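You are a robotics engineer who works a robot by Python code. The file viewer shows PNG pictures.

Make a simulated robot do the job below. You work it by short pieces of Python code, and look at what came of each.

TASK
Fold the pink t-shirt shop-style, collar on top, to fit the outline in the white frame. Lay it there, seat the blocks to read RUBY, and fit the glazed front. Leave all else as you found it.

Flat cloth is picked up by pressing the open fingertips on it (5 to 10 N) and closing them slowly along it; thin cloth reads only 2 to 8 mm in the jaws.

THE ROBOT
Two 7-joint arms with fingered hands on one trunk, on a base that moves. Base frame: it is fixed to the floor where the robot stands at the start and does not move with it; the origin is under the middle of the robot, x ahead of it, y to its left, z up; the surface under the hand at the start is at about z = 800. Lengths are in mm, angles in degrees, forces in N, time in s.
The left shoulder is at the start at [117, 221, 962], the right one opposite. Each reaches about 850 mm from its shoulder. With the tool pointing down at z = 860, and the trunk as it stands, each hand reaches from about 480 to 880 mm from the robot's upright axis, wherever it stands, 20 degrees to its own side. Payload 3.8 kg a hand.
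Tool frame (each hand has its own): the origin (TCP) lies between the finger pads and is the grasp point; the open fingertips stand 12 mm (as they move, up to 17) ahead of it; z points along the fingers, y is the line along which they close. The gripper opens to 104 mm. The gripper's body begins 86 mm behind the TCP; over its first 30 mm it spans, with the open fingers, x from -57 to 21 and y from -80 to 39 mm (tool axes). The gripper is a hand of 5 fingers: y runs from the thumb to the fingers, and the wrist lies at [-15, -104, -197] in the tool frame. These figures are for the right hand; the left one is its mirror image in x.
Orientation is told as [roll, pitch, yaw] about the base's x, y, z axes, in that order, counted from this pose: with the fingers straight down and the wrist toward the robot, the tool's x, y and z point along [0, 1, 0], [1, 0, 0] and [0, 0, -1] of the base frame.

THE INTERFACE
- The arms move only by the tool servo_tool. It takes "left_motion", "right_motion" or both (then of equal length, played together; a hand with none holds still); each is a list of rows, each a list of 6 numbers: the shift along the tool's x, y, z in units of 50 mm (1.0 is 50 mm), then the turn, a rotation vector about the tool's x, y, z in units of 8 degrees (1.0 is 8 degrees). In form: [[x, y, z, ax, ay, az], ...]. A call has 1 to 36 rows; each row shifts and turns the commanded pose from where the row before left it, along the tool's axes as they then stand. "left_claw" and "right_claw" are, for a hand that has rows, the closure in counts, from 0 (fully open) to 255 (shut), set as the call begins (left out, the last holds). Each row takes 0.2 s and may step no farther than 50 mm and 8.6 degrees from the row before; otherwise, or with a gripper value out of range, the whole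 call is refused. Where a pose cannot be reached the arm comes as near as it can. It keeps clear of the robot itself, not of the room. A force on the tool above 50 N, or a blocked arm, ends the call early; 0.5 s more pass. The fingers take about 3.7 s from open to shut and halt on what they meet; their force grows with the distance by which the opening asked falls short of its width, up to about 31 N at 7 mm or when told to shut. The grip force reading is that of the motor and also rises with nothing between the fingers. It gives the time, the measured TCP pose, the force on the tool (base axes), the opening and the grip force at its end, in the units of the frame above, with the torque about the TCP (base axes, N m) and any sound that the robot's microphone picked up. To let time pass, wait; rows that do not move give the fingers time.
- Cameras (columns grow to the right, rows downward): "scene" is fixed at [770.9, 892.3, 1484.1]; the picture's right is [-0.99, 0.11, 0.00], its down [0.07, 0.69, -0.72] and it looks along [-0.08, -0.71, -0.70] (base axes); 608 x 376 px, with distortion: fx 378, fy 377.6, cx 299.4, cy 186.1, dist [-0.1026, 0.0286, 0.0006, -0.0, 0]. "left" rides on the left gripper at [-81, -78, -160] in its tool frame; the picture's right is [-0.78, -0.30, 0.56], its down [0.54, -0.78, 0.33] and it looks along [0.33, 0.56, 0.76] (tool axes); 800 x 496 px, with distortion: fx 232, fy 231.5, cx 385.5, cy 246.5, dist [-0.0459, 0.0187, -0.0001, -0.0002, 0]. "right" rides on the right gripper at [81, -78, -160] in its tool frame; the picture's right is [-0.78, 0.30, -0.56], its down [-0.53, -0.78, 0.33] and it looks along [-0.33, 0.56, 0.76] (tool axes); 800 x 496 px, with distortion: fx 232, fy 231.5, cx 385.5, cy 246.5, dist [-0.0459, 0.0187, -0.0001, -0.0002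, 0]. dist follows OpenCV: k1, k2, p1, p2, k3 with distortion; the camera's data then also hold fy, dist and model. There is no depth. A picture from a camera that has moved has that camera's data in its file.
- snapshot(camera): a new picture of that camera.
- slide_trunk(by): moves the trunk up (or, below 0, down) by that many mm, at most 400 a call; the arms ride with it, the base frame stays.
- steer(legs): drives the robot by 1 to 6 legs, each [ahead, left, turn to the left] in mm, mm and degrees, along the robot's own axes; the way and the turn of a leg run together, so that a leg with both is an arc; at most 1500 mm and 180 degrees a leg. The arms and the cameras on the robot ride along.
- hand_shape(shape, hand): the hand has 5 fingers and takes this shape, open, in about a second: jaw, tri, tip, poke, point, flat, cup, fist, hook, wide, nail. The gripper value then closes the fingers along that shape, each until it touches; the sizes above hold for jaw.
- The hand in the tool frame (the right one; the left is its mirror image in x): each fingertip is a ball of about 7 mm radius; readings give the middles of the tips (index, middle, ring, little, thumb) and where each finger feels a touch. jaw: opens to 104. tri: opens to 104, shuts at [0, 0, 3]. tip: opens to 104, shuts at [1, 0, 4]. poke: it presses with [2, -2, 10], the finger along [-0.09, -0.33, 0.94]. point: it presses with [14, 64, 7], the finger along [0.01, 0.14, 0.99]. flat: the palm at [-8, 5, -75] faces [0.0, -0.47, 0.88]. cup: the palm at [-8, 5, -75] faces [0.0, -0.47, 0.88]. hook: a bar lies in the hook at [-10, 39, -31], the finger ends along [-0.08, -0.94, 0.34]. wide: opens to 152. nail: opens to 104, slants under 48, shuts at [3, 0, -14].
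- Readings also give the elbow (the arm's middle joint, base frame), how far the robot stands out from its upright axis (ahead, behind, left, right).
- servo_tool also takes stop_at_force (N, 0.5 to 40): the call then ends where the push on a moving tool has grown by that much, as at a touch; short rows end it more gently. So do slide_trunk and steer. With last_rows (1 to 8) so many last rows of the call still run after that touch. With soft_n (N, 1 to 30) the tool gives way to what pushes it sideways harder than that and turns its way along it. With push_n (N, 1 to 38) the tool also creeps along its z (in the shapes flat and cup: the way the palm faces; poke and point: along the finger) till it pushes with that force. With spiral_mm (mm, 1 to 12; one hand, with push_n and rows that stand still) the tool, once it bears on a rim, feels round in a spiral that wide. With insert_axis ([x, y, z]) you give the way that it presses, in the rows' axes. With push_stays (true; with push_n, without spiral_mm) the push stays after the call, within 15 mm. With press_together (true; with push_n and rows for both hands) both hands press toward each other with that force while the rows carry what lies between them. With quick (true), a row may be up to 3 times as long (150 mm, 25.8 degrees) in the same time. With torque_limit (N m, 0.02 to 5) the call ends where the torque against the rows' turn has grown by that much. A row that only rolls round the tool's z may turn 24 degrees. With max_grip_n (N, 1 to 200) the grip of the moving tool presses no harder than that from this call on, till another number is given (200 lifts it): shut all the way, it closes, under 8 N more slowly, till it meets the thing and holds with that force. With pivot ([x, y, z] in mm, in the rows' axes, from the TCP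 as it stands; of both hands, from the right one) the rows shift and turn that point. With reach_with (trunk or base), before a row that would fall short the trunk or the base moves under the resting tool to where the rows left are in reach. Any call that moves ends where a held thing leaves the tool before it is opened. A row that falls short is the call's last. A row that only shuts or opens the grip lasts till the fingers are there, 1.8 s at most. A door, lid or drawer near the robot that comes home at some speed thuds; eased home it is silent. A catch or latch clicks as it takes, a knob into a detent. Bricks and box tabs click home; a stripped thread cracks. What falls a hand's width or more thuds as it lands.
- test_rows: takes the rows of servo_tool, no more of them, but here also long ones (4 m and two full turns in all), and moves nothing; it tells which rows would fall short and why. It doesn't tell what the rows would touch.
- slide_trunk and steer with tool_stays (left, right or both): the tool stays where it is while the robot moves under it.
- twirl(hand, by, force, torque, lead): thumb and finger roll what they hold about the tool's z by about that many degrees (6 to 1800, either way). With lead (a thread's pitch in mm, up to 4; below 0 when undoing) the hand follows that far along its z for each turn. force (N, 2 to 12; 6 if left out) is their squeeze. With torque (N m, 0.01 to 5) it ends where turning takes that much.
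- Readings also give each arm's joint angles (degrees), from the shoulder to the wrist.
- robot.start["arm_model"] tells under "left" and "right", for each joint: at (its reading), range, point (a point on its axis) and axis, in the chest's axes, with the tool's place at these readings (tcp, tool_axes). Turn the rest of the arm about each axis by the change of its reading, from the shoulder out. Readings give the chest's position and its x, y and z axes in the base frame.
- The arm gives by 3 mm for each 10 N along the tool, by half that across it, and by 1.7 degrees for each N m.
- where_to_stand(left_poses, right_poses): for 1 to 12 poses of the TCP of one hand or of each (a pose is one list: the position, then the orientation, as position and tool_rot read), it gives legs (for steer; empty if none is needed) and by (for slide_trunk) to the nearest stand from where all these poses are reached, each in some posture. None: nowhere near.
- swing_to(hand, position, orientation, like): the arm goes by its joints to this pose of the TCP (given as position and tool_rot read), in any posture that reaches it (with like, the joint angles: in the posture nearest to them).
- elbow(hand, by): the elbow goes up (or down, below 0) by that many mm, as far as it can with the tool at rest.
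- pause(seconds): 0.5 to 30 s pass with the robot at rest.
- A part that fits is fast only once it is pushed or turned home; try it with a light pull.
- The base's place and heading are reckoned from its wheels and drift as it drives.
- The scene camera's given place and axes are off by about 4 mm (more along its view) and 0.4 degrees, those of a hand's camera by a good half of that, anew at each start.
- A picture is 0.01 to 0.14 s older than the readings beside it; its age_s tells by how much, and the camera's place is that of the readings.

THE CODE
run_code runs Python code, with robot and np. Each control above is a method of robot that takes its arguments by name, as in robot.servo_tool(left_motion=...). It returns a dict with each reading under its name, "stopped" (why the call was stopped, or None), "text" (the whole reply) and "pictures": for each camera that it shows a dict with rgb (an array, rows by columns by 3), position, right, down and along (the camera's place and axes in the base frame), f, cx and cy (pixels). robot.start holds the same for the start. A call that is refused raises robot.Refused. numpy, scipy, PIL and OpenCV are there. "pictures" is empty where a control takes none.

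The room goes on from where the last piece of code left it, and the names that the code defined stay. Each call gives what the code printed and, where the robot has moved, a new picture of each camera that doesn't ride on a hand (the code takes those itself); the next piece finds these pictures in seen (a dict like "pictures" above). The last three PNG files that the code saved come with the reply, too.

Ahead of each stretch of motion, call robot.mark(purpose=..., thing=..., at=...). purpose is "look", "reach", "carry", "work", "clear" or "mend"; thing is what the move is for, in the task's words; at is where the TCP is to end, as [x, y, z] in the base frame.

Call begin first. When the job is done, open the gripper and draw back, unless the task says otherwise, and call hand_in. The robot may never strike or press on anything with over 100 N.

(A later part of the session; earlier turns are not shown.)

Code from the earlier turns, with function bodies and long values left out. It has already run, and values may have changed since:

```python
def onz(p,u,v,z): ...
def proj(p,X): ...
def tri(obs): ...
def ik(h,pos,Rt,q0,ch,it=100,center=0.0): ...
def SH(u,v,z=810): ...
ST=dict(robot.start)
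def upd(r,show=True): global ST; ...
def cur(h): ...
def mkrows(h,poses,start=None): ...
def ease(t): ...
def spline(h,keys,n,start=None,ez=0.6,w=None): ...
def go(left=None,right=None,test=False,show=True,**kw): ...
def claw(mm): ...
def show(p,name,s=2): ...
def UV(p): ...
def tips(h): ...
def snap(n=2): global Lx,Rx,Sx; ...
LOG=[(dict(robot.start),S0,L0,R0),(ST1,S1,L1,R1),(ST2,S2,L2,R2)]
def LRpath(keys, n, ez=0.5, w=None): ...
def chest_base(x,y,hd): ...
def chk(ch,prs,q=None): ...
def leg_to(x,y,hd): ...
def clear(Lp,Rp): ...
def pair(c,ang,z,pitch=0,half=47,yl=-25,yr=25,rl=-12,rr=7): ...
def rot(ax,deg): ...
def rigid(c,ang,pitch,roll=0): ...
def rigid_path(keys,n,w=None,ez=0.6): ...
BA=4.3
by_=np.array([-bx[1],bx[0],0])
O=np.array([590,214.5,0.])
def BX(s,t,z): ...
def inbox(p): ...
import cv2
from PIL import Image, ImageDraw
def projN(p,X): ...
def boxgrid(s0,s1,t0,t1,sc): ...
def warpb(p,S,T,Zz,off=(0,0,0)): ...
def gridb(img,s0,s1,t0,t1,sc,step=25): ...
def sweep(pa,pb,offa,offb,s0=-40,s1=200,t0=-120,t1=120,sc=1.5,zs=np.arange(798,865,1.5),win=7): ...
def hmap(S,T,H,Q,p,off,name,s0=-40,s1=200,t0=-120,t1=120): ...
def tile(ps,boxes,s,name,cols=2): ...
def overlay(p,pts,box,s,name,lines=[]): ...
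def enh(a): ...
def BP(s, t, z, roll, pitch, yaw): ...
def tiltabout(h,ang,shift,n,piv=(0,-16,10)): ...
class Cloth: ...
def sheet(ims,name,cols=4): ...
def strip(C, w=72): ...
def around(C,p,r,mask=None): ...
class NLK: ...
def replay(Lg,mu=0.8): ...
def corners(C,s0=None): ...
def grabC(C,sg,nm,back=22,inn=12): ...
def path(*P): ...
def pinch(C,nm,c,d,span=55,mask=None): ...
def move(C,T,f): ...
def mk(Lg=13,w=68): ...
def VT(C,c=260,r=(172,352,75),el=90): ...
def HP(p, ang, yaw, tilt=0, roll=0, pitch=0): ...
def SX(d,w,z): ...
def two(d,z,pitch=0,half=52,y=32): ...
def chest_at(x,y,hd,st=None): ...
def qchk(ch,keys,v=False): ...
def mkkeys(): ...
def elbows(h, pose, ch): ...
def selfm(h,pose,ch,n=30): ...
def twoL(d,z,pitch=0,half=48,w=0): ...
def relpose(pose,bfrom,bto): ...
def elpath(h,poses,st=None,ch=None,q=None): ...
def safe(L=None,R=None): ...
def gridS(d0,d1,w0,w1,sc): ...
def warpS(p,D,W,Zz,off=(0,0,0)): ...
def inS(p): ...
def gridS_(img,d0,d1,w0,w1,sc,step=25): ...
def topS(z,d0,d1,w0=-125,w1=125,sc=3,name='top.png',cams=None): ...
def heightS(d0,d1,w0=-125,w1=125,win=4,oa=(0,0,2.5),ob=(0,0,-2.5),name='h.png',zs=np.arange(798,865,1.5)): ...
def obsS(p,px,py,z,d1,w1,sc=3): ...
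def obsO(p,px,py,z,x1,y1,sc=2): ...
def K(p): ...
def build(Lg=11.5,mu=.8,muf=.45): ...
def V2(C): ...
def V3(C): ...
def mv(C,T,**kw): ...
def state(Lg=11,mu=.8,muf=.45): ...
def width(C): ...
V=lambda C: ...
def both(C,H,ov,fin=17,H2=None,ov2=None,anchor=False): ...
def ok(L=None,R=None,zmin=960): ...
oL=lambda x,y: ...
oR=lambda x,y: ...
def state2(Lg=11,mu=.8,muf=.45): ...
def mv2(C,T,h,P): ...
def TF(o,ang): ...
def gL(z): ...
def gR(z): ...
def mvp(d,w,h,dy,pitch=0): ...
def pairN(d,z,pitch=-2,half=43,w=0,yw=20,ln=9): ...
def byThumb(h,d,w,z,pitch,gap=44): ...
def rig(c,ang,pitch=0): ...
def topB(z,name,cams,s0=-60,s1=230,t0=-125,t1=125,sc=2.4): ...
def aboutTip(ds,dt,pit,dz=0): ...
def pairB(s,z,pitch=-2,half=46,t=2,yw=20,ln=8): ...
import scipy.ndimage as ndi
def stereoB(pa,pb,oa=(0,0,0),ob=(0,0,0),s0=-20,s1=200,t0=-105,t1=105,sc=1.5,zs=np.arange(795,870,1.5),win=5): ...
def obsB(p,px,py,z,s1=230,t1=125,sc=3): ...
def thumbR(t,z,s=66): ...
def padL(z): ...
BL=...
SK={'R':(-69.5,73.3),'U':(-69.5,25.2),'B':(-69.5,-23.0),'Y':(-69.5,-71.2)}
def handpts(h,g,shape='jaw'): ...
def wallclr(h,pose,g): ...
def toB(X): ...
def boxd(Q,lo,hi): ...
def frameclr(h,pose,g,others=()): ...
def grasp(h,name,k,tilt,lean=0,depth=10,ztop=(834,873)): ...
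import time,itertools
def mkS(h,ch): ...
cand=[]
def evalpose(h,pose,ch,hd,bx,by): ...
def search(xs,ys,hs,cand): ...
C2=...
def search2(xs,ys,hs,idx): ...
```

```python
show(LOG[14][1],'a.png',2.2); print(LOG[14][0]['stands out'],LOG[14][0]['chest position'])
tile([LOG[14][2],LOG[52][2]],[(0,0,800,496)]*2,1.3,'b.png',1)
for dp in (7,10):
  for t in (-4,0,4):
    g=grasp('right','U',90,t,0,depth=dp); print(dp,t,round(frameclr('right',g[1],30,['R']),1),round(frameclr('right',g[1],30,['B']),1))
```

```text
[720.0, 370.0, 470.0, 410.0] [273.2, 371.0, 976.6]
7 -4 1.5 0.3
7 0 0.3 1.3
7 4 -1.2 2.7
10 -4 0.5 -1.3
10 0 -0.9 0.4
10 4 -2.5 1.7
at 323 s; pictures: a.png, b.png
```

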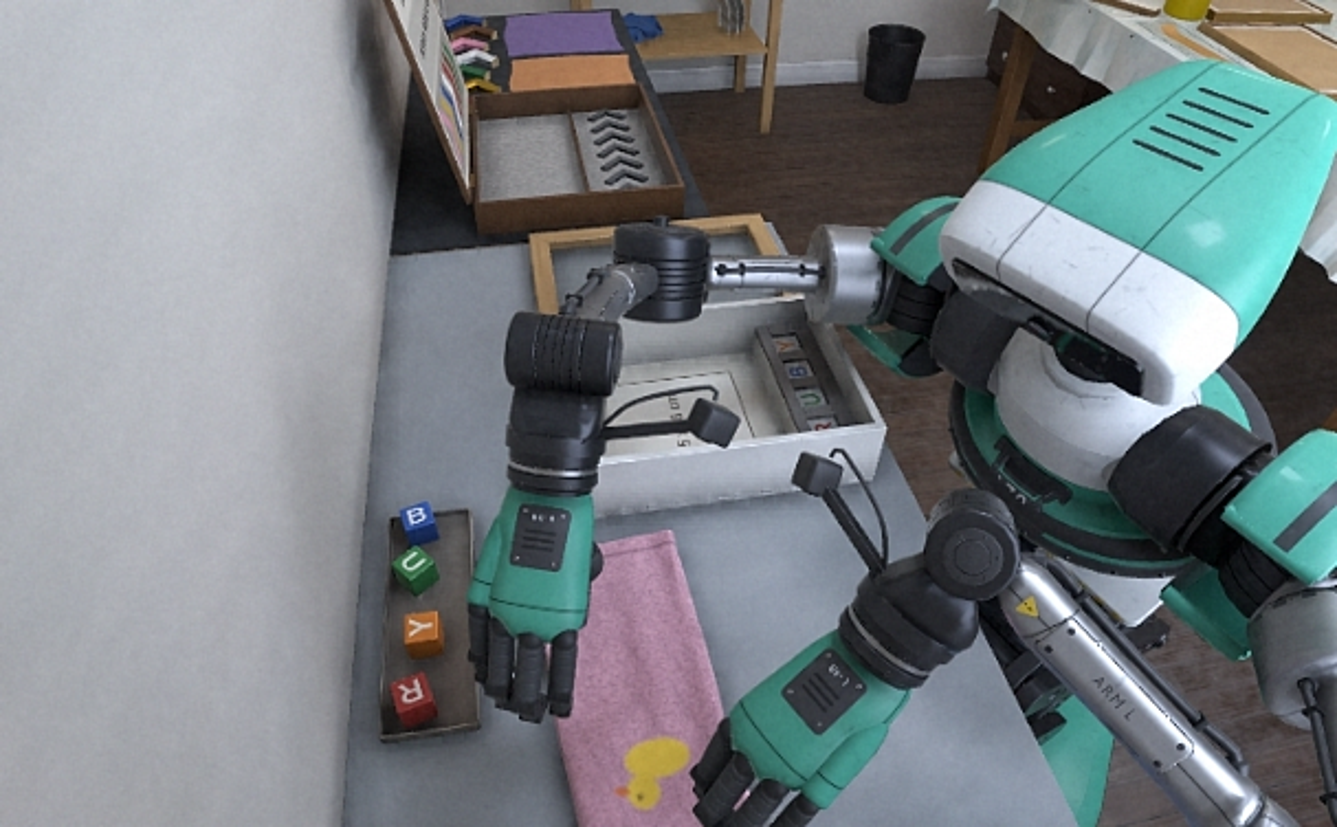

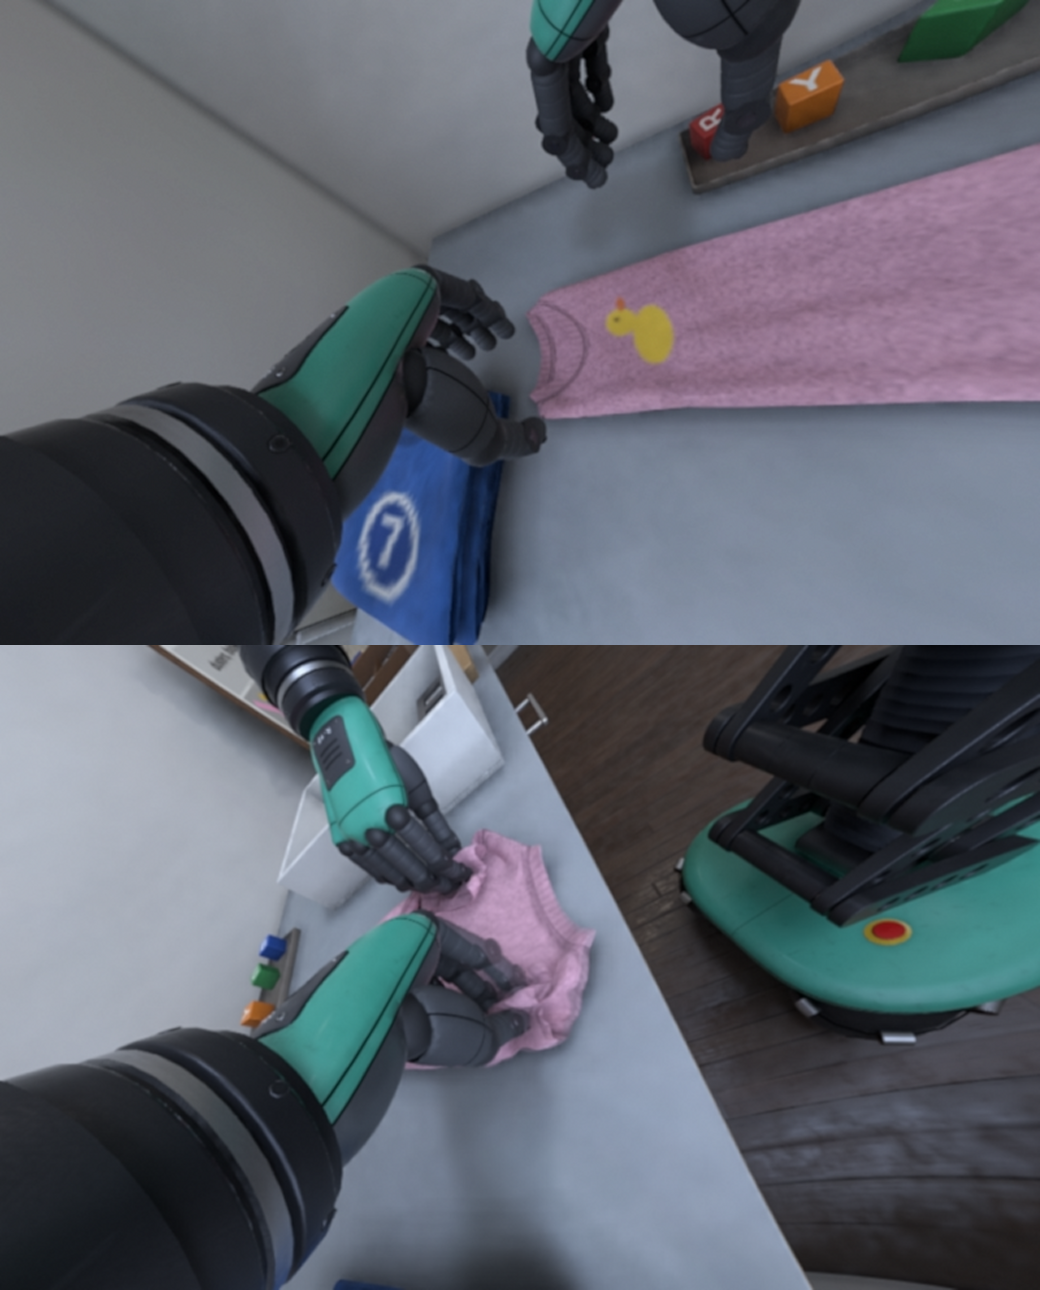

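```python
st,S__,L__,R__=LOG[53]
X,res_=tri([(L__,555.4,69.2),(S__,456,231)]); print(X,res_,st['robot x, y, heading'])
a=np.radians(15.7); q=X[:2]-[34.8,317]; print('ahead,left',q@[np.cos(a),np.sin(a)],q@[-np.sin(a),np.cos(a)])
X,res_=tri([(L__,403.8,45),(LOG[54][2],403.8,45)]) if False else (0,0)
print(robot.where_to_stand.__doc__)
```

```text
[208.9 219.7 583. ] [0.5, 0.5] [34.8, 317.0, 15.7]
ahead,left 141.27520965939843 -140.78144457169427
None
at 323 s; pictures: none, as the robot has not moved
```

```python
for ln in (-12,-6,0,6):
    g=grasp('left','R',-90,7,ln); print(ln,round(wallclr('left',g[0],38),1),round(frameclr('left',g[1],34),1))
def allclr(pL,pR,gl=40,gr=40):
    A=handpts('left',gl);B=handpts('right',gr); XA=pL[0]+A[:,:3]@pL[1].T; XB=pR[0]+B[:,:3]@pR[1].T
    return float((np.linalg.norm(XA[:,None]-XB[None],axis=2)-A[:,3][:,None]-B[:,3][None]).min())
def ride(pose,b0,b1):
    Q=rot([0,0,1],b1[2]-b0[2]); return (np.r_[b1[:2],0]+Q@(pose[0]-np.r_[b0[:2],0]),Q@pose[1])
PP=np.array([205,400,10.]); b0=np.array(ST['robot x, y, heading'])
gR_=grasp('left','R',-90,7,-6); gB_=grasp('right','B',90,-8,0)
sL=ride(cur('left'),b0,PP); sR=ride(cur('right'),b0,PP); print(sL[0],sR[0])
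up=lambda P,dz,dx=0:(P[0]+np.array([dx,0,dz]),P[1])
Lp=spline('left',[up(gR_[0],62,-14)],14,start=sL); Rp=spline('right',[up(gB_[0],62,-14)],14,start=sR)
L2=spline('left',[gR_[0]],5,start=Lp[-1]); R2=spline('right',[gB_[0]],5,start=Rp[-1])
ch=chest_at(*PP)
for h,P in (('left',Lp+L2),('right',Rp+R2)):
    E,Q,e=elpath(h,P,ch=ch); print(h,e,E[[0,7,-1]].round(),Q[-1].round())
print([int(allclr(a,b)) for a,b in zip(Lp+L2,Rp+R2)], allclr(cur('left'),cur('right')))
```

```text
-12 5.4 2.1
-6 4.4 2.1
0 3.5 2.1
6 2.6 2.1
[843.4858607  290.54454928 927.1       ] [841.11612225 191.28914973 922.        ]
left 2.373206434538276e-06 [[ 562.  629. 1051.]
 [ 558.  693. 1047.]
 [ 564.  706. 1010.]] [122.   9. -95.  52.  79. -71.  56.]
right 2.010748396681091e-07 [[ 501.  -51.  997.]
 [ 566.    1. 1013.]
 [ 613.   61.  997.]] [122.  45. -95.  89.  65. -57.  47.]
[1, 1, 2, 4, 6, 10, 15, 21, 27, 33, 40, 45, 50, 53, 53, 53, 53, 53, 53] 0.9131459747232284
at 323 s; pictures: none, as the robot has not moved
```

```python
robot.mark(purpose='reach',thing='blocks R and B',at=list(map(float,gR_[0][0])))
lg=leg_to(*PP); print(lg)
r=upd(robot.steer(legs=[lg])); print(ST['robot x, y, heading'])
Lp=spline('left',[up(gR_[0],62,-14)],12); Rp=spline('right',[up(gB_[0],62,-14)],12)
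safe(Lp,Rp)
if r['stopped'] is None:
    r=go(Lp,Rp,left_claw=claw(40),right_claw=claw(40))
    snap(3)
    tile([Lx,Rx],[(300,200,500,400)]*2,4,'a.png',2)
```

```text
[184.3751272321512, 43.10895697413136, -5.699999999999999]
t 325.2 stopped: None
  left [843.2, 287.8, 927.3] [-8.2, -0.7, -21.2] F [0.0, -0.3, -0.3] gap 46.9 gf 0.1 el [563.0, 622.1, 1051.8] q [130.0, -6.7, -86.0, 58.6, 87.1, -66.0, 41.1]
  right [840.5, 188.4, 922.9] [7.8, -1.0, 18.3] F [-1.0, 0.4, 0.9] gap 43.6 gf 0.0 el [495.9, -55.1, 996.0] q [131.2, 76.4, -86.3, 103.8, 93.0, -72.3, 23.2]
 extra {'stops so far': 1}
[206.5, 399.2, 9.9]
left err 0.0 lowest elbow [ 556.  711. 1040.] max y 711.0 end [ 556.  711. 1040.] q end [128.  11. -94.  54.  82. -76.  56.] max q4 63.0
right err 0.0 lowest elbow [501. -52. 997.] max y 58.0 end [ 608.   58. 1020.] q end [127.  45. -93.  90.  70. -64.  45.] max q4 104.0
hands 45
t 328.2 stopped: None
  left [928.0, 545.6, 889.3] [-6.2, 7.1, 18.4] F [0.0, -0.1, -0.4] gap 40.3 gf 0.0 el [556.0, 710.9, 1042.1] q [128.2, 10.8, -94.3, 54.0, 82.9, -75.7, 55.7]
  right [938.1, 358.5, 888.3] [0.0, -7.9, 15.7] F [-1.2, 0.1, 0.5] gap 40.6 gf 0.1 el [608.0, 58.0, 1018.2] q [126.3, 44.7, -91.7, 89.7, 70.0, -64.1, 44.7]
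 extra {"left joints allow a turn about the tool's z of": [70.0, -30.0], "right joints allow a turn about the tool's z of": [110.0, -90.0], 'stops so far': 1}
at 328 s; pictures: scene, a.png
```

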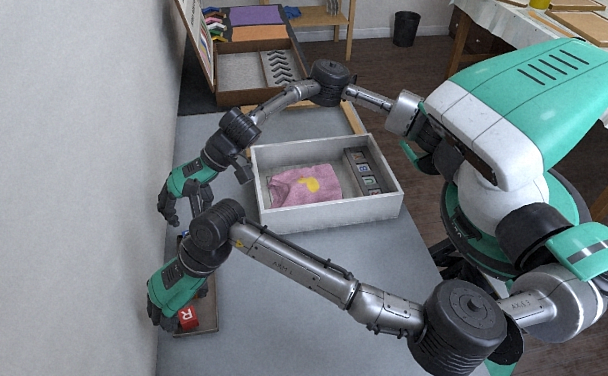

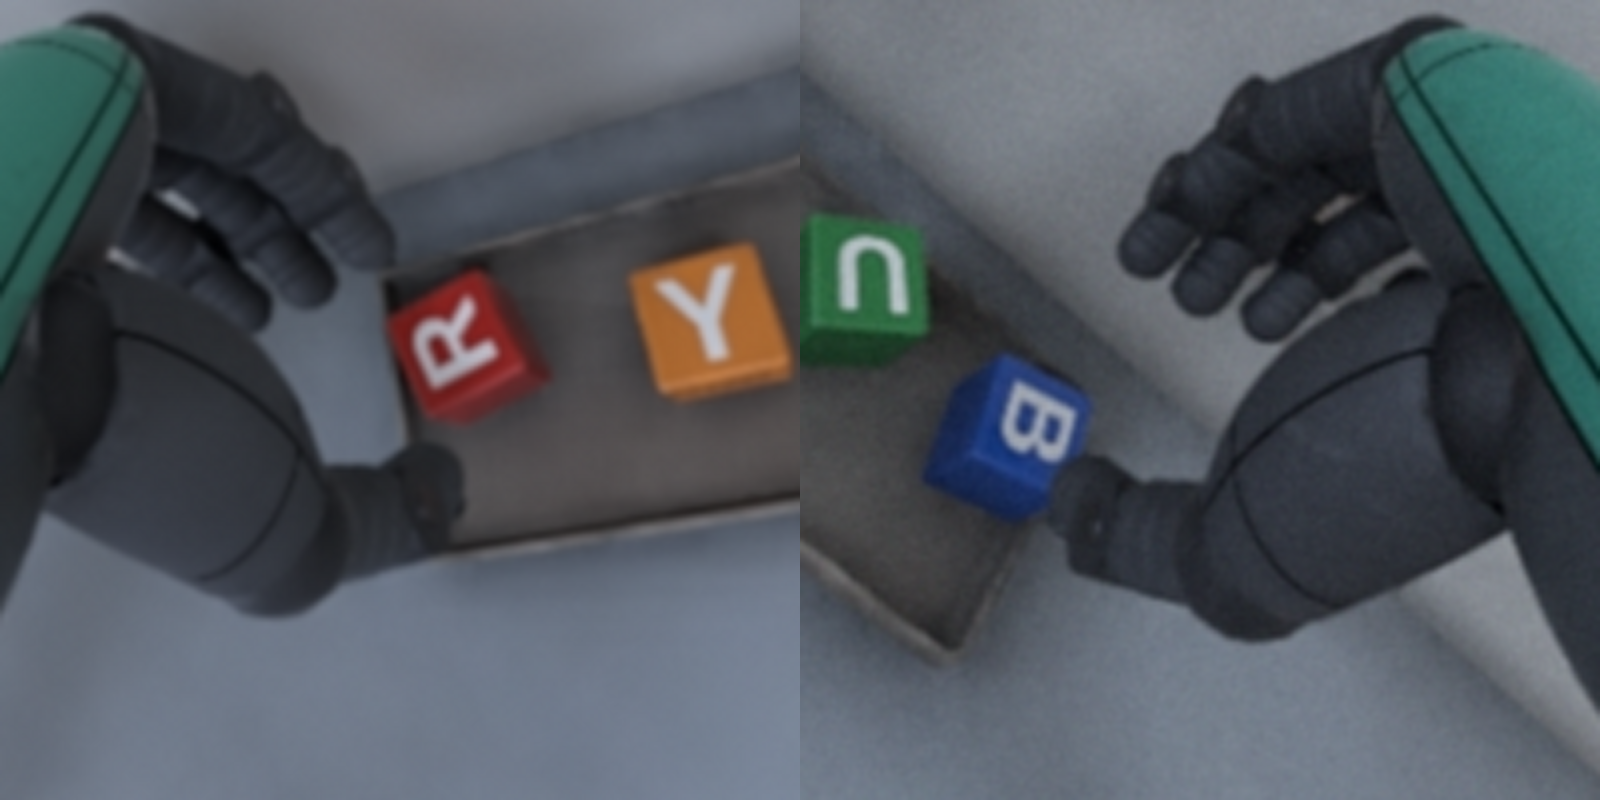

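```python
from scipy.optimize import least_squares
from scipy.spatial import ConvexHull
def chroma(rgb,name):
    r,g,b=[rgb[...,i].astype(np.float32) for i in range(3)]
    return {'R':r-np.maximum(g,b)*1.0-np.clip(g-b,0,None)*1.5,'B':b-np.maximum(r,g),'U':g-np.maximum(r,b*0.9),'Y':np.minimum(r-b,2.2*(g-b))}[name]
def contour(p,name,X,rad=34,frac=0.45,s=4):
    u,v=projN(p,np.array(X,float)); u0,v0=int(u)-rad,int(v)-rad; u0=max(u0,0); v0=max(v0,0)
    im=np.asarray(p['rgb'])[v0:v0+2*rad,u0:u0+2*rad]
    c=cv2.resize(chroma(im,name),None,fx=s,fy=s,interpolation=cv2.INTER_CUBIC); l=cv2.resize(im.astype(np.float32).sum(2),None,fx=s,fy=s,interpolation=cv2.INTER_CUBIC)
    top=np.percentile(c,97); m=(c>top*0.3).astype(np.uint8)
    loc=ndi.maximum_filter(c,5*s); bg=np.percentile(c,25)
    m=((c-bg>(loc-bg)*0.5)&(loc-bg>(top-bg)*0.3)).astype(np.uint8)
    cs,_=cv2.findContours(m,cv2.RETR_EXTERNAL,cv2.CHAIN_APPROX_NONE)
    cs=[k for k in cs if cv2.contourArea(k)>300*s]
    k=min(cs,key=lambda k:np.linalg.norm(k[:,0].mean(0)-np.array([(u-u0)*s,(v-v0)*s])))[::3,0].astype(float)
    return (k+0.5)/s-0.5+[u0,v0]
CUBE=np.array(list(itertools.product((-1,1),(-1,1),(-1,1))),float)
def cubeV(c,R,a=30): return c+(CUBE*a/2)@R.T
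def hulld(uv,pts):
    eq=ConvexHull(uv).equations; return (pts@eq[:,:2].T+eq[:,2]).max(1)
def fitcube(obs,x,y,yaw,zc,a=30,free=('z',),R0=None):
    def un(q):
        d=dict(x=q[0],y=q[1],yaw=q[2],z=zc,a=a,rx=0,ry=0); d.update(zip(free,q[3:])); return d
    def f(q):
        d=un(q); R=rot([1,0,0],d['rx'])@rot([0,1,0],d['ry'])@rot([0,0,1],d['yaw']); V_=cubeV(np.array([d['x'],d['y'],d['z']]),R,d['a'])
        return np.concatenate([hulld(proj(p,V_),pts) for p,pts in obs])
    q0=[x,y,yaw]+[dict(z=zc,a=a,rx=0,ry=0)[k] for k in free]
    o=least_squares(f,q0,loss='soft_l1',f_scale=1); o=least_squares(f,o.x,loss='cauchy',f_scale=0.4)
    d=un(o.x); d['med']=np.median(np.abs(f(o.x))); return {k:round(float(v),2) for k,v in d.items()}
EDG=[(i,j) for i in range(8) for j in range(i) if np.abs(CUBE[i]-CUBE[j]).sum()==2]
def cubelines(d):
    R=rot([1,0,0],d['rx'])@rot([0,1,0],d['ry'])@rot([0,0,1],d['yaw']); V_=cubeV(np.array([d['x'],d['y'],d['z']]),R,d['a']); return [[V_[i],V_[j]] for i,j in EDG]
def viewat(p,X,lines,rad=45,s=8,pts=None):
    u,v=projN(p,np.array(X,float)); u0=int(np.clip(u-rad,0,800-2*rad)); v0=int(np.clip(v-rad,0,496-2*rad))
    im=np.ascontiguousarray(overlay(p,[],(u0,v0,u0+2*rad,v0+2*rad),s,None,lines))
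    if pts is not None:
        for a_,b_ in pts: cv2.circle(im,(int((a_-u0+0.5)*s),int((b_-v0+0.5)*s)),1,(255,255,0),-1)
    return im
FB={};ims=[]
for nm,p,tag in (('R',Lx,'L'),('Y',Lx,'L'),('B',Rx,'R'),('U',Rx,'R')):
    c=np.r_[BL[nm][0],819]; pts=contour(p,nm,c)
    d=fitcube([(p,pts)],*BL[nm][0],BL[nm][1],819); d2=fitcube([(p,pts)],*BL[nm][0],BL[nm][1],821 if tag=='L' else 816,free=())
    print(nm,tag,d,'\n   ',d2); FB[nm]=d2; ims.append(viewat(p,c,cubelines(d2),30,8,pts))
Image.fromarray(np.vstack([np.hstack(ims[:2]),np.hstack(ims[2:])])).save('a.png')
HV1=(Lx,Rx)
```

```text
R L {'x': 939.89, 'y': 544.39, 'yaw': 109.18, 'z': 817.03, 'a': 30.0, 'rx': 0.0, 'ry': 0.0, 'med': 0.2} 
    {'x': 939.22, 'y': 543.24, 'yaw': 108.54, 'z': 821.0, 'a': 30.0, 'rx': 0.0, 'ry': 0.0, 'med': 0.29}
Y L {'x': 937.69, 'y': 481.08, 'yaw': 4.68, 'z': 811.42, 'a': 30.0, 'rx': 0.0, 'ry': 0.0, 'med': 0.32} 
    {'x': 936.82, 'y': 480.69, 'yaw': 4.32, 'z': 821.0, 'a': 30.0, 'rx': 0.0, 'ry': 0.0, 'med': 0.39}
B R {'x': 951.67, 'y': 348.44, 'yaw': -72.52, 'z': 809.06, 'a': 30.0, 'rx': 0.0, 'ry': 0.0, 'med': 0.15} 
    {'x': 948.14, 'y': 349.94, 'yaw': -72.29, 'z': 816.0, 'a': 30.0, 'rx': 0.0, 'ry': 0.0, 'med': 0.62}
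U R {'x': 949.32, 'y': 407.92, 'yaw': -137.55, 'z': 810.75, 'a': 30.0, 'rx': 0.0, 'ry': 0.0, 'med': 0.19} 
    {'x': 946.37, 'y': 407.85, 'yaw': -137.84, 'z': 816.0, 'a': 30.0, 'rx': 0.0, 'ry': 0.0, 'med': 0.43}
at 328 s; pictures: a.png
```

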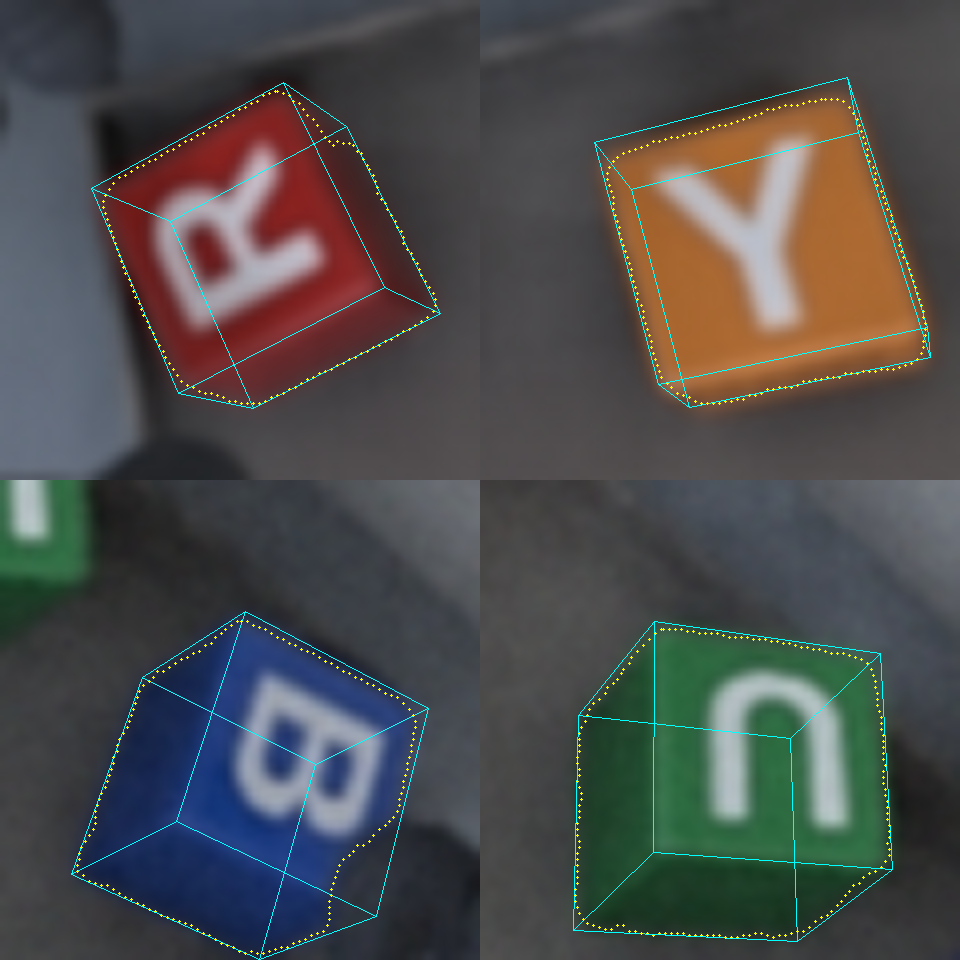

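```python
for p,z,uv in ((Lx,803,((400,247.3),(450,231),(499,216))),(Rx,797,((355,260),(325,232),(305,214)))):
    for u,v in uv: X=onz(p,u,v,z); print(X.round(1),'wall model',round(1001-0.0735*(X[1]-550),1))
BL['R']=(np.array([939.3,543.4]),108.6); BL['B']=(np.array([948.8,349.7]),-72.4); BL['Y']=(np.array([937,480.8]),4.4); BL['U']=(np.array([946.8,407.9]),-137.7)
gR_=grasp('left','R',-90,7,-6,ztop=(835,875)); gB_=grasp('right','B',90,-8,0,ztop=(830,870))
print(wallclr('left',gR_[0],39),wallclr('right',gB_[0],40))
```

```text
[996.2 565.  803. ] wall model 999.9
[1002.2  500.   803. ] wall model 1004.7
[1006.2  444.8  803. ] wall model 1008.7
[1014.9  380.3  797. ] wall model 1013.5
[1012.9  433.4  797. ] wall model 1009.6
[1010.7  466.6  797. ] wall model 1007.1
6.125988131970303 12.505437267149432
at 328 s; pictures: none, as the robot has not moved
```

```python
def off(P,dy): return (P[0]+P[1][:,1]*np.array([1,1,0])*dy,P[1])
gl=off(gR_[0],-2.5); gr=gB_[0]
Lp=spline('left',[up(gl,24,-2)],4); Rp=spline('right',[up(gr,24,-1)],4)
r=go(Lp,Rp)
snap(3)
ims=[]
for nm,p,p0,tag in (('R',Lx,HV1[0],'L'),('Y',Lx,HV1[0],'L'),('B',Rx,HV1[1],'R'),('U',Rx,HV1[1],'R')):
    c=np.r_[BL[nm][0],819]; pts=contour(p,nm,c,rad=40); pts0=contour(p0,nm,c)
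    d=fitcube([(p,pts),(p0,pts0)],*BL[nm][0],BL[nm][1],819,free=('z','a')); d2=fitcube([(p,pts)],*BL[nm][0],BL[nm][1],820 if tag=='L' else 815,a=29.4,free=())
    print(nm,tag,d,'\n   ',d2); FB[nm]=d2; ims.append(viewat(p,c,cubelines(d2),40,6,pts))
Image.fromarray(np.vstack([np.hstack(ims[:2]),np.hstack(ims[2:])])).save('a.png')
```

```text
t 329.4 stopped: None
  left [936.2, 540.8, 852.7] [-6.1, 7.1, 18.3] F [-0.2, -0.6, -0.2] gap 40.3 gf 0.0 el [562.0, 707.0, 1024.0] q [124.7, 9.8, -95.0, 53.4, 80.6, -72.8, 56.7]
  right [946.8, 350.7, 847.5] [-0.1, -8.2, 17.4] F [-1.0, 0.0, 0.3] gap 40.6 gf 0.0 el [607.8, 52.0, 999.0] q [121.8, 46.3, -92.4, 90.0, 67.3, -59.0, 43.4]
 extra {"left joints allow a turn about the tool's z of": [70.0, -30.0], "right joints allow a turn about the tool's z of": [110.0, -90.0], 'stops so far': 1}
R L {'x': 939.88, 'y': 545.52, 'yaw': 108.55, 'z': 815.17, 'a': 29.72, 'rx': 0.0, 'ry': 0.0, 'med': 0.33} 
    {'x': 938.94, 'y': 543.67, 'yaw': 107.54, 'z': 820.0, 'a': 29.4, 'rx': 0.0, 'ry': 0.0, 'med': 0.26}
Y L {'x': 935.3, 'y': 480.49, 'yaw': 4.79, 'z': 823.35, 'a': 28.75, 'rx': 0.0, 'ry': 0.0, 'med': 0.31} 
    {'x': 935.69, 'y': 480.78, 'yaw': 4.92, 'z': 820.0, 'a': 29.4, 'rx': 0.0, 'ry': 0.0, 'med': 0.29}
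B R {'x': 945.36, 'y': 351.46, 'yaw': -72.67, 'z': 820.0, 'a': 28.45, 'rx': 0.0, 'ry': 0.0, 'med': 0.17} 
    {'x': 948.75, 'y': 350.1, 'yaw': -72.75, 'z': 815.0, 'a': 29.4, 'rx': 0.0, 'ry': 0.0, 'med': 0.18}
U R {'x': 944.08, 'y': 408.02, 'yaw': -137.57, 'z': 819.97, 'a': 28.67, 'rx': 0.0, 'ry': 0.0, 'med': 0.19} 
    {'x': 947.39, 'y': 408.33, 'yaw': -137.55, 'z': 815.0, 'a': 29.4, 'rx': 0.0, 'ry': 0.0, 'med': 0.18}
at 329 s; pictures: scene, a.png
```

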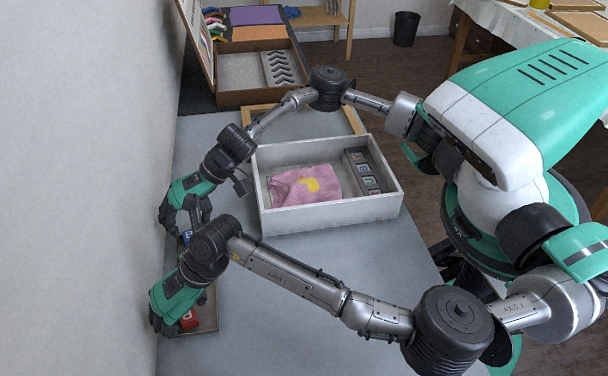

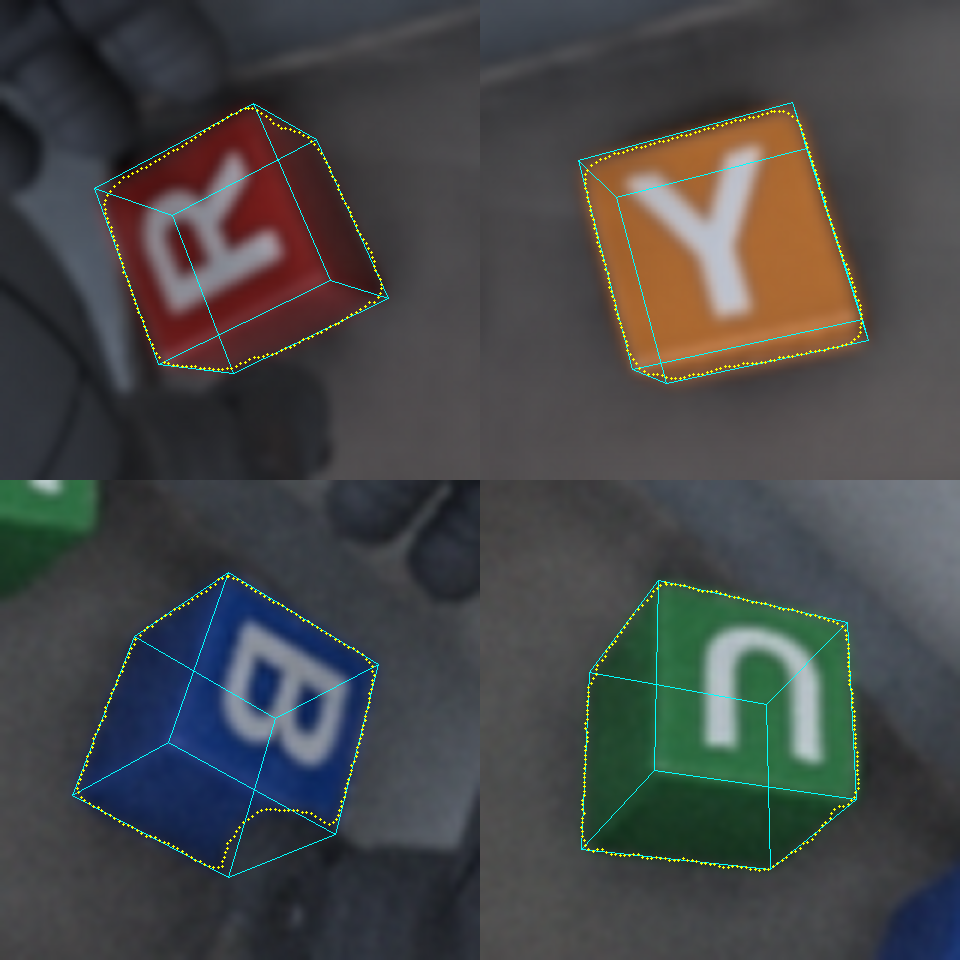

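```python
BL['R']=(np.array([939.2,543.9]),108.2); BL['B']=(np.array([947.4,350.6]),-72.7)
gR_=grasp('left','R',-90,7,-6,ztop=(834.5,875)); gB_=grasp('right','B',90,-8,0,ztop=(831.5,870))
gl=off(gR_[0],-2); gr=gB_[0]
r=go(spline('left',[gl],4),spline('right',[gr],4),stop_at_force=5)
if r['stopped'] is None:
    r=go([gl]*4,[gr]*4,left_claw=255,right_claw=255,max_grip_n=18)
snap(3)
print(ST['left_fingertips'],ST['right_fingertips'],ST.get('left_touch'),ST.get('right_touch'))
tile([Lx,Rx],[(330,230,470,370)]*2,6,'a.png',2)
```

```text
t 330.9 stopped: None
  left [938.1, 542.7, 828.4] [-5.6, 6.8, 18.4] F [0.1, -0.2, 1.2] gap 40.3 gf 0.1 el [562.9, 709.3, 1016.0] q [123.9, 10.1, -97.6, 54.5, 80.6, -70.3, 58.0]
  right [946.2, 353.2, 824.7] [0.1, -7.7, 17.3] F [-0.9, 0.2, 0.5] gap 40.6 gf 0.0 el [609.0, 52.0, 993.9] q [121.4, 46.2, -94.9, 90.4, 66.4, -56.9, 45.2]
 extra {'left_touch': [None, None, [26.4, 26.7, 7.5], None, None], "left joints allow a turn about the tool's z of": [70.0, -30.0], "right joints allow a turn about the tool's z of": [110.0, -90.0], 'stops so far': 1}
t 332.1 stopped: None
  left [937.9, 541.7, 827.8] [-6.0, 7.0, 18.3] F [-0.1, 0.1, 1.7] gap 27.4 gf 17.9 el [563.0, 710.1, 1015.0] q [123.7, 10.3, -97.4, 54.7, 80.7, -70.2, 58.1]
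  right [946.3, 352.0, 825.1] [-0.1, -8.1, 17.4] F [-0.6, 0.0, 0.5] gap 27.4 gf 17.6 el [608.0, 50.9, 993.9] q [121.4, 46.5, -94.9, 90.8, 65.8, -56.7, 45.5]
 extra {'left_mean force': [0.6, 0.54, 1.86], 'left_touch': [[-5.9, 16.6, 4.5], [10.7, 15.3, 4.8], [29.9, 14.1, 7.9], None, [-0.5, -14.9, 1.8]], 'right_mean force': [-0.65, 0.22, 0.67], 'right_touch': [[6.5, 16.1, 2.5], [-10.5, 15.6, 3.3], None, None, [0.7, -15.3, 3.5]], "left joints allow a turn about the tool's z of": [70.0, -30.0], "right joints allow a turn about the tool's z of": [110.0, -90.0], 'stops so far': 1}
[[-5.5, 20.0, 3.4], [12.1, 20.1, 4.3], [26.8, 16.1, 1.1], [43.3, 17.1, -11.9], [-0.8, -20.0, 2.1]] [[5.8, 20.0, 3.7], [-10.6, 19.9, 3.1], [-27.2, 14.9, 0.4], [-43.2, 17.9, -11.5], [0.1, -19.7, 2.3]] [[-5.9, 16.6, 4.5], [10.7, 15.3, 4.8], [29.9, 14.1, 7.9], None, [-0.5, -14.9, 1.8]] [[6.5, 16.1, 2.5], [-10.5, 15.6, 3.3], None, None, [0.7, -15.3, 3.5]]
at 332 s; pictures: scene, a.png
```

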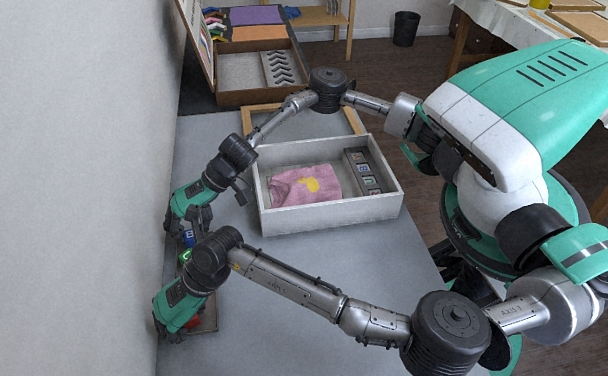

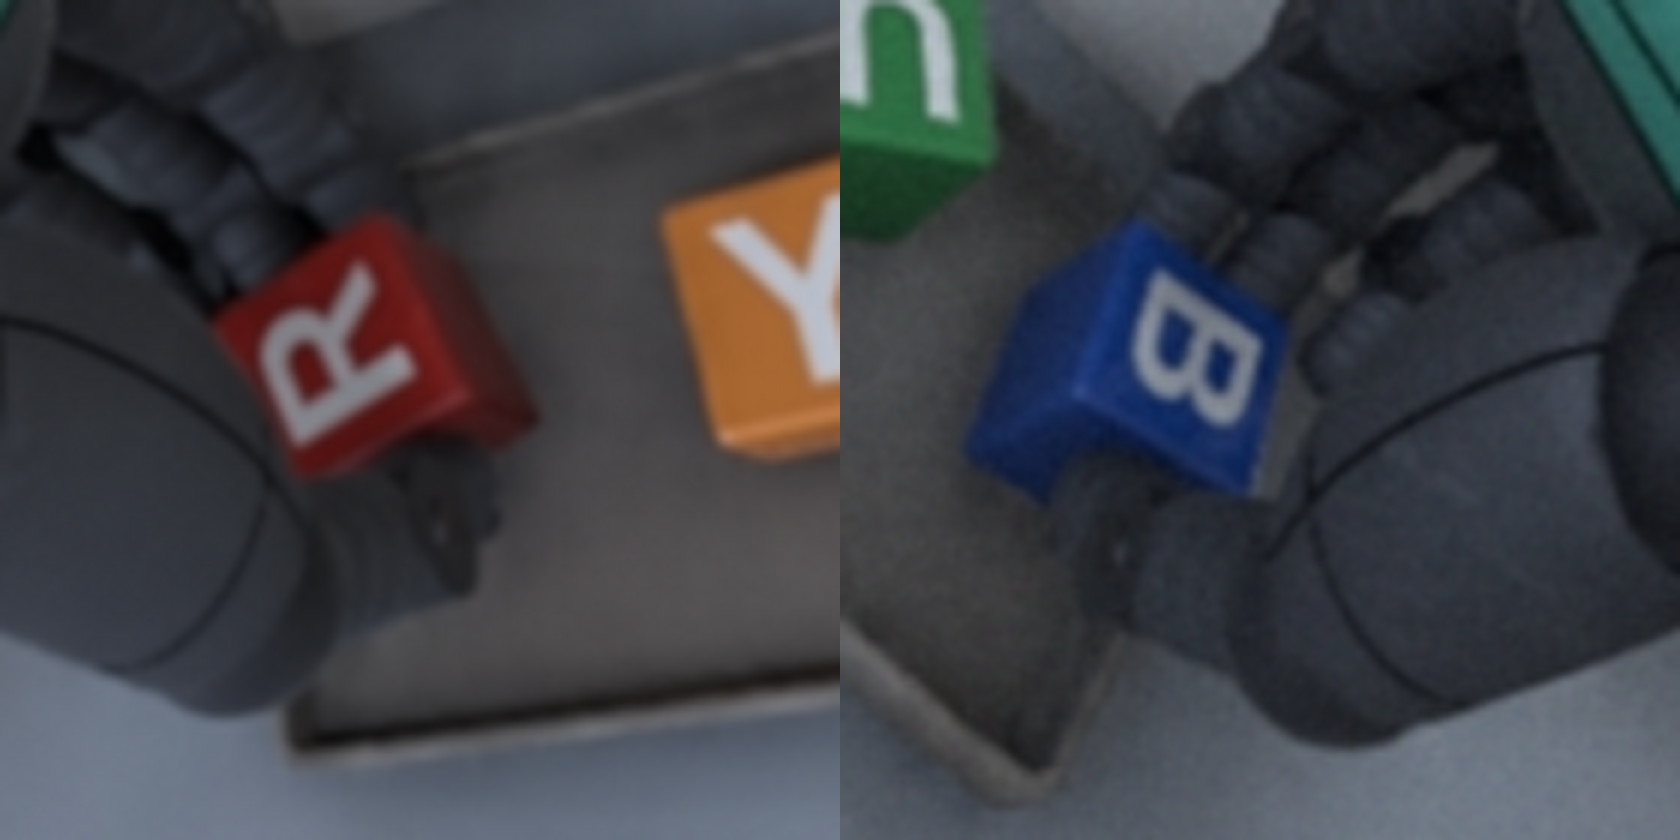

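```python
INH={};ims=[]
for nm,p,h,zc in (('R',Lx,'left',819.5),('B',Rx,'right',816.5)):
    c=np.r_[BL[nm][0],zc]; pts=contour(p,nm,c,rad=45)
    d=fitcube([(p,pts)],*BL[nm][0],BL[nm][1],zc,a=29.3,free=()); d3=fitcube([(p,pts)],*BL[nm][0],BL[nm][1],zc,a=29.3,free=('z','rx','ry'))
    print(nm,d,'\n  ',d3); ims.append(viewat(p,c,cubelines(d),40,8,pts))
    ph,Rh=cur(h); INH[nm]=(Rh.T@(np.array([d['x'],d['y'],d['z']])-ph),Rh.T@rot([0,0,1],d['yaw'])); print(INH[nm][0].round(1))
Image.fromarray(np.hstack(ims)).save('a.png')
def placepose(nm,s,t,zc,yaw=BA):
    c,Rb=INH[nm]; Rh=rot([0,0,1],yaw)@Rb.T; return (BX(s,t,zc)-Rh@c,Rh)
QQ=np.array([45,290,2.]); b0=np.array(ST['robot x, y, heading'])
l1=up(cur('left'),95,-35); r1=up(cur('right'),100,-35)
print(ride(l1,b0,QQ)[0],ride(r1,b0,QQ)[0])
ch=chest_at(*QQ)
pB=placepose('B',*SK['B'],860); pR=placepose('R',*SK['R'],860)
Lw=(BX(-40,260,950),rot([0,0,1],35)@pR[1])
Rp=spline('right',[up(pB,70),pB],20,start=ride(r1,b0,QQ)); Lp=spline('left',[Lw,up(pR,70),pR],20,start=ride(l1,b0,QQ))
for h,P,q in (('left',Lp,None),('right',Rp,None)):
    E,Q,e=elpath(h,P,ch=ch); print(h,round(e,1),E[[0,5,10,15,-1]].round(),Q[-1].round(),Q[:,3].max())
print('both at sockets',allclr(pR,pB,28,28), allclr(up(pR,60),up(pB,60),28,28))
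```

```text
R {'x': 937.25, 'y': 542.81, 'yaw': 111.78, 'z': 819.5, 'a': 29.3, 'rx': 0.0, 'ry': 0.0, 'med': 0.56} 
   {'x': 945.28, 'y': 552.63, 'yaw': 109.12, 'z': 799.37, 'a': 29.3, 'rx': -3.92, 'ry': -13.03, 'med': 0.37}
[2.1 0.7 8.1]
B {'x': 946.99, 'y': 349.85, 'yaw': -75.57, 'z': 816.5, 'a': 29.3, 'rx': 0.0, 'ry': 0.0, 'med': 0.19} 
   {'x': 956.87, 'y': 348.56, 'yaw': -56.01, 'z': 809.97, 'a': 29.3, 'rx': 22.08, 'ry': -13.26, 'med': 0.89}
[-2.2 -1.2  8.5]
[754.5747399  335.40372774 922.8       ] [736.82178901 146.34954838 925.1       ]
left 0.0 [[ 418.  594. 1065.]
 [ 338.  728. 1046.]
 [ 294.  766. 1025.]
 [ 401.  650. 1046.]
 [ 405.  655. 1023.]] [125.  32. -86. 102. 118. -71. -19.] 109.47718814415295
right 0.0 [[ 376. -122. 1031.]
 [ 333. -163. 1019.]
 [ 309. -180. 1005.]
 [ 341. -163.  985.]
 [ 329. -172.  969.]] [112.  64. -75. 113. 128. -72. -47.] 117.18006205958231
both at sockets -2.511226156197429 -2.511226156197429
at 332 s; pictures: a.png
```

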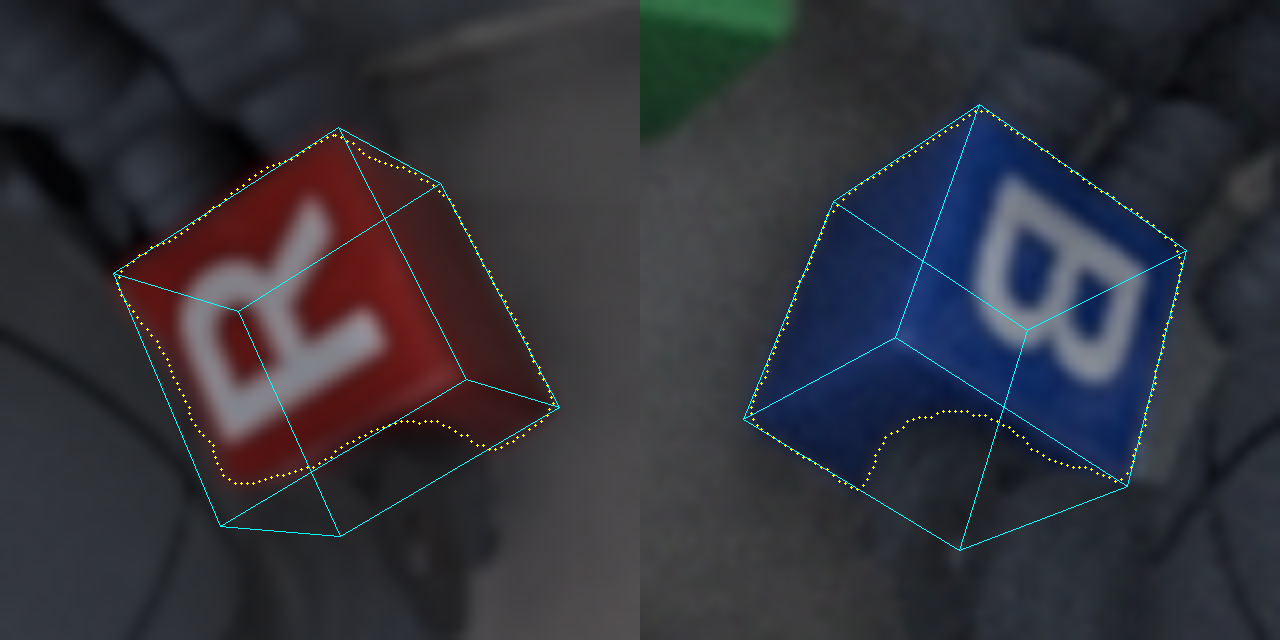

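```python
robot.mark(purpose='carry',thing='blocks B and R',at=list(map(float,pB[0])))
Lp=spline('left',[up(cur('left'),35,-5),l1],6); Rp=spline('right',[up(cur('right'),35,-5),r1],6)
r=go(Lp,Rp)
r=upd(robot.steer(legs=[leg_to(*QQ)])); print(ST['robot x, y, heading'])
Lw=(BX(-50,200,945),rot([0,0,1],15)@pR[1])
Lp=spline('left',[Lw],18); Rp=spline('right',[up(pB,62)],18)
safe(Lp,Rp); print([int(allclr(a,b,28,28)) for a,b in zip(Lp,Rp)], [int(frameclr('right',b,28)) for b in Rp])
```

```text
t 334.5 stopped: None
  left [903.0, 541.1, 923.0] [-6.1, 7.1, 18.3] F [-0.1, -0.2, -0.6] gap 25.1 gf 18.0 el [544.9, 726.1, 1060.8] q [133.2, 14.0, -94.3, 61.0, 85.3, -79.3, 58.8]
  right [911.4, 351.7, 924.8] [-0.1, -8.2, 17.4] F [-0.8, 0.1, 0.6] gap 23.8 gf 18.3 el [596.2, 43.0, 1029.0] q [130.7, 48.0, -90.1, 94.6, 73.6, -68.0, 43.2]
 extra {'left_touch': [[-6.4, 16.1, 4.9], [10.9, 14.7, 4.6], None, None, [0.3, -15.1, 2.2]], 'right_touch': [[6.2, 15.8, 2.7], [-10.8, 14.7, 3.3], None, None, [-0.2, -15.2, 3.9]], "left joints allow a turn about the tool's z of": [80.0, -40.0], "right joints allow a turn about the tool's z of": [120.0, -100.0], 'stops so far': 1}
t 336.4 stopped: None
  left [753.8, 329.8, 924.5] [-6.1, 7.0, 10.1] F [-0.5, 0.0, 0.0] gap 25.7 gf 18.0 el [427.0, 564.0, 1062.1] q [133.2, 14.0, -94.3, 61.0, 85.3, -79.2, 58.8]
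  right [735.3, 141.0, 926.0] [0.0, -8.3, 9.2] F [-1.1, 0.3, 0.8] gap 23.8 gf 17.9 el [379.9, -119.0, 1028.9] q [130.7, 48.0, -90.1, 94.6, 73.6, -68.0, 43.2]
 extra {'left_touch': [[-6.5, 15.0, 4.1], [11.1, 14.3, 3.7], None, None, [-0.2, -15.3, 2.0]], 'right_touch': [[5.9, 15.0, 3.5], [-10.8, 15.0, 3.0], None, None, [-1.5, -15.0, 2.9]], 'stops so far': 1}
[45.0, 290.8, 1.5]
left err 0.0 lowest elbow [ 345.  730. 1020.] max y 730.0 end [ 345.  730. 1020.] q end [127.  51. -76. 105. 120. -85. -14.] max q4 105.0
right err 0.0 lowest elbow [ 347. -160.  972.] max y -124.0 end [ 347. -160.  972.] q end [112.  59. -64. 108. 129. -80. -41.] max q4 108.0
hands 107
[63, 69, 77, 87, 101, 118, 136, 138, 135, 132, 130, 129, 128, 128, 128, 127, 126, 126] [39, 40, 41, 42, 43, 45, 46, 48, 50, 53, 55, 58, 60, 63, 64, 58, 52, 49]
at 336 s; pictures: scene
```

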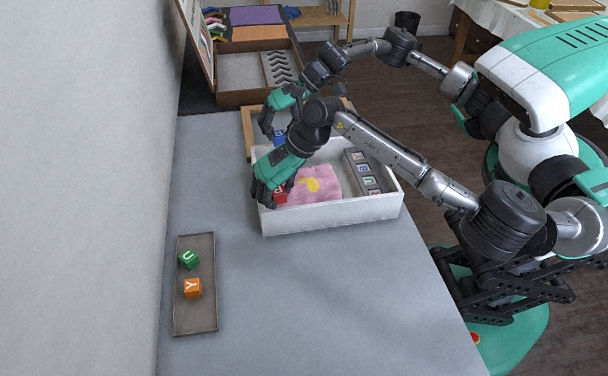

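```python
L0,R0p=Lx,Rx
snap(4)
tile([L0,Lx,R0p,Rx],[(355,255,435,335),(355,255,435,335),(335,255,415,335),(335,255,415,335)],9,'a.png',2)
print(ST['left_fingertips'],ST['right_fingertips'])
```

```text
[[-5.5, 20.0, 3.4], [11.5, 19.2, 2.6], [26.2, 14.7, -0.4], [42.7, 15.6, -12.0], [-0.8, -20.0, 2.1]] [[4.6, 20.0, 3.7], [-11.7, 19.5, 4.0], [-26.8, 14.2, -0.7], [-43.4, 16.1, -12.3], [-0.4, -20.4, 2.7]]
at 336 s; pictures: a.png
```

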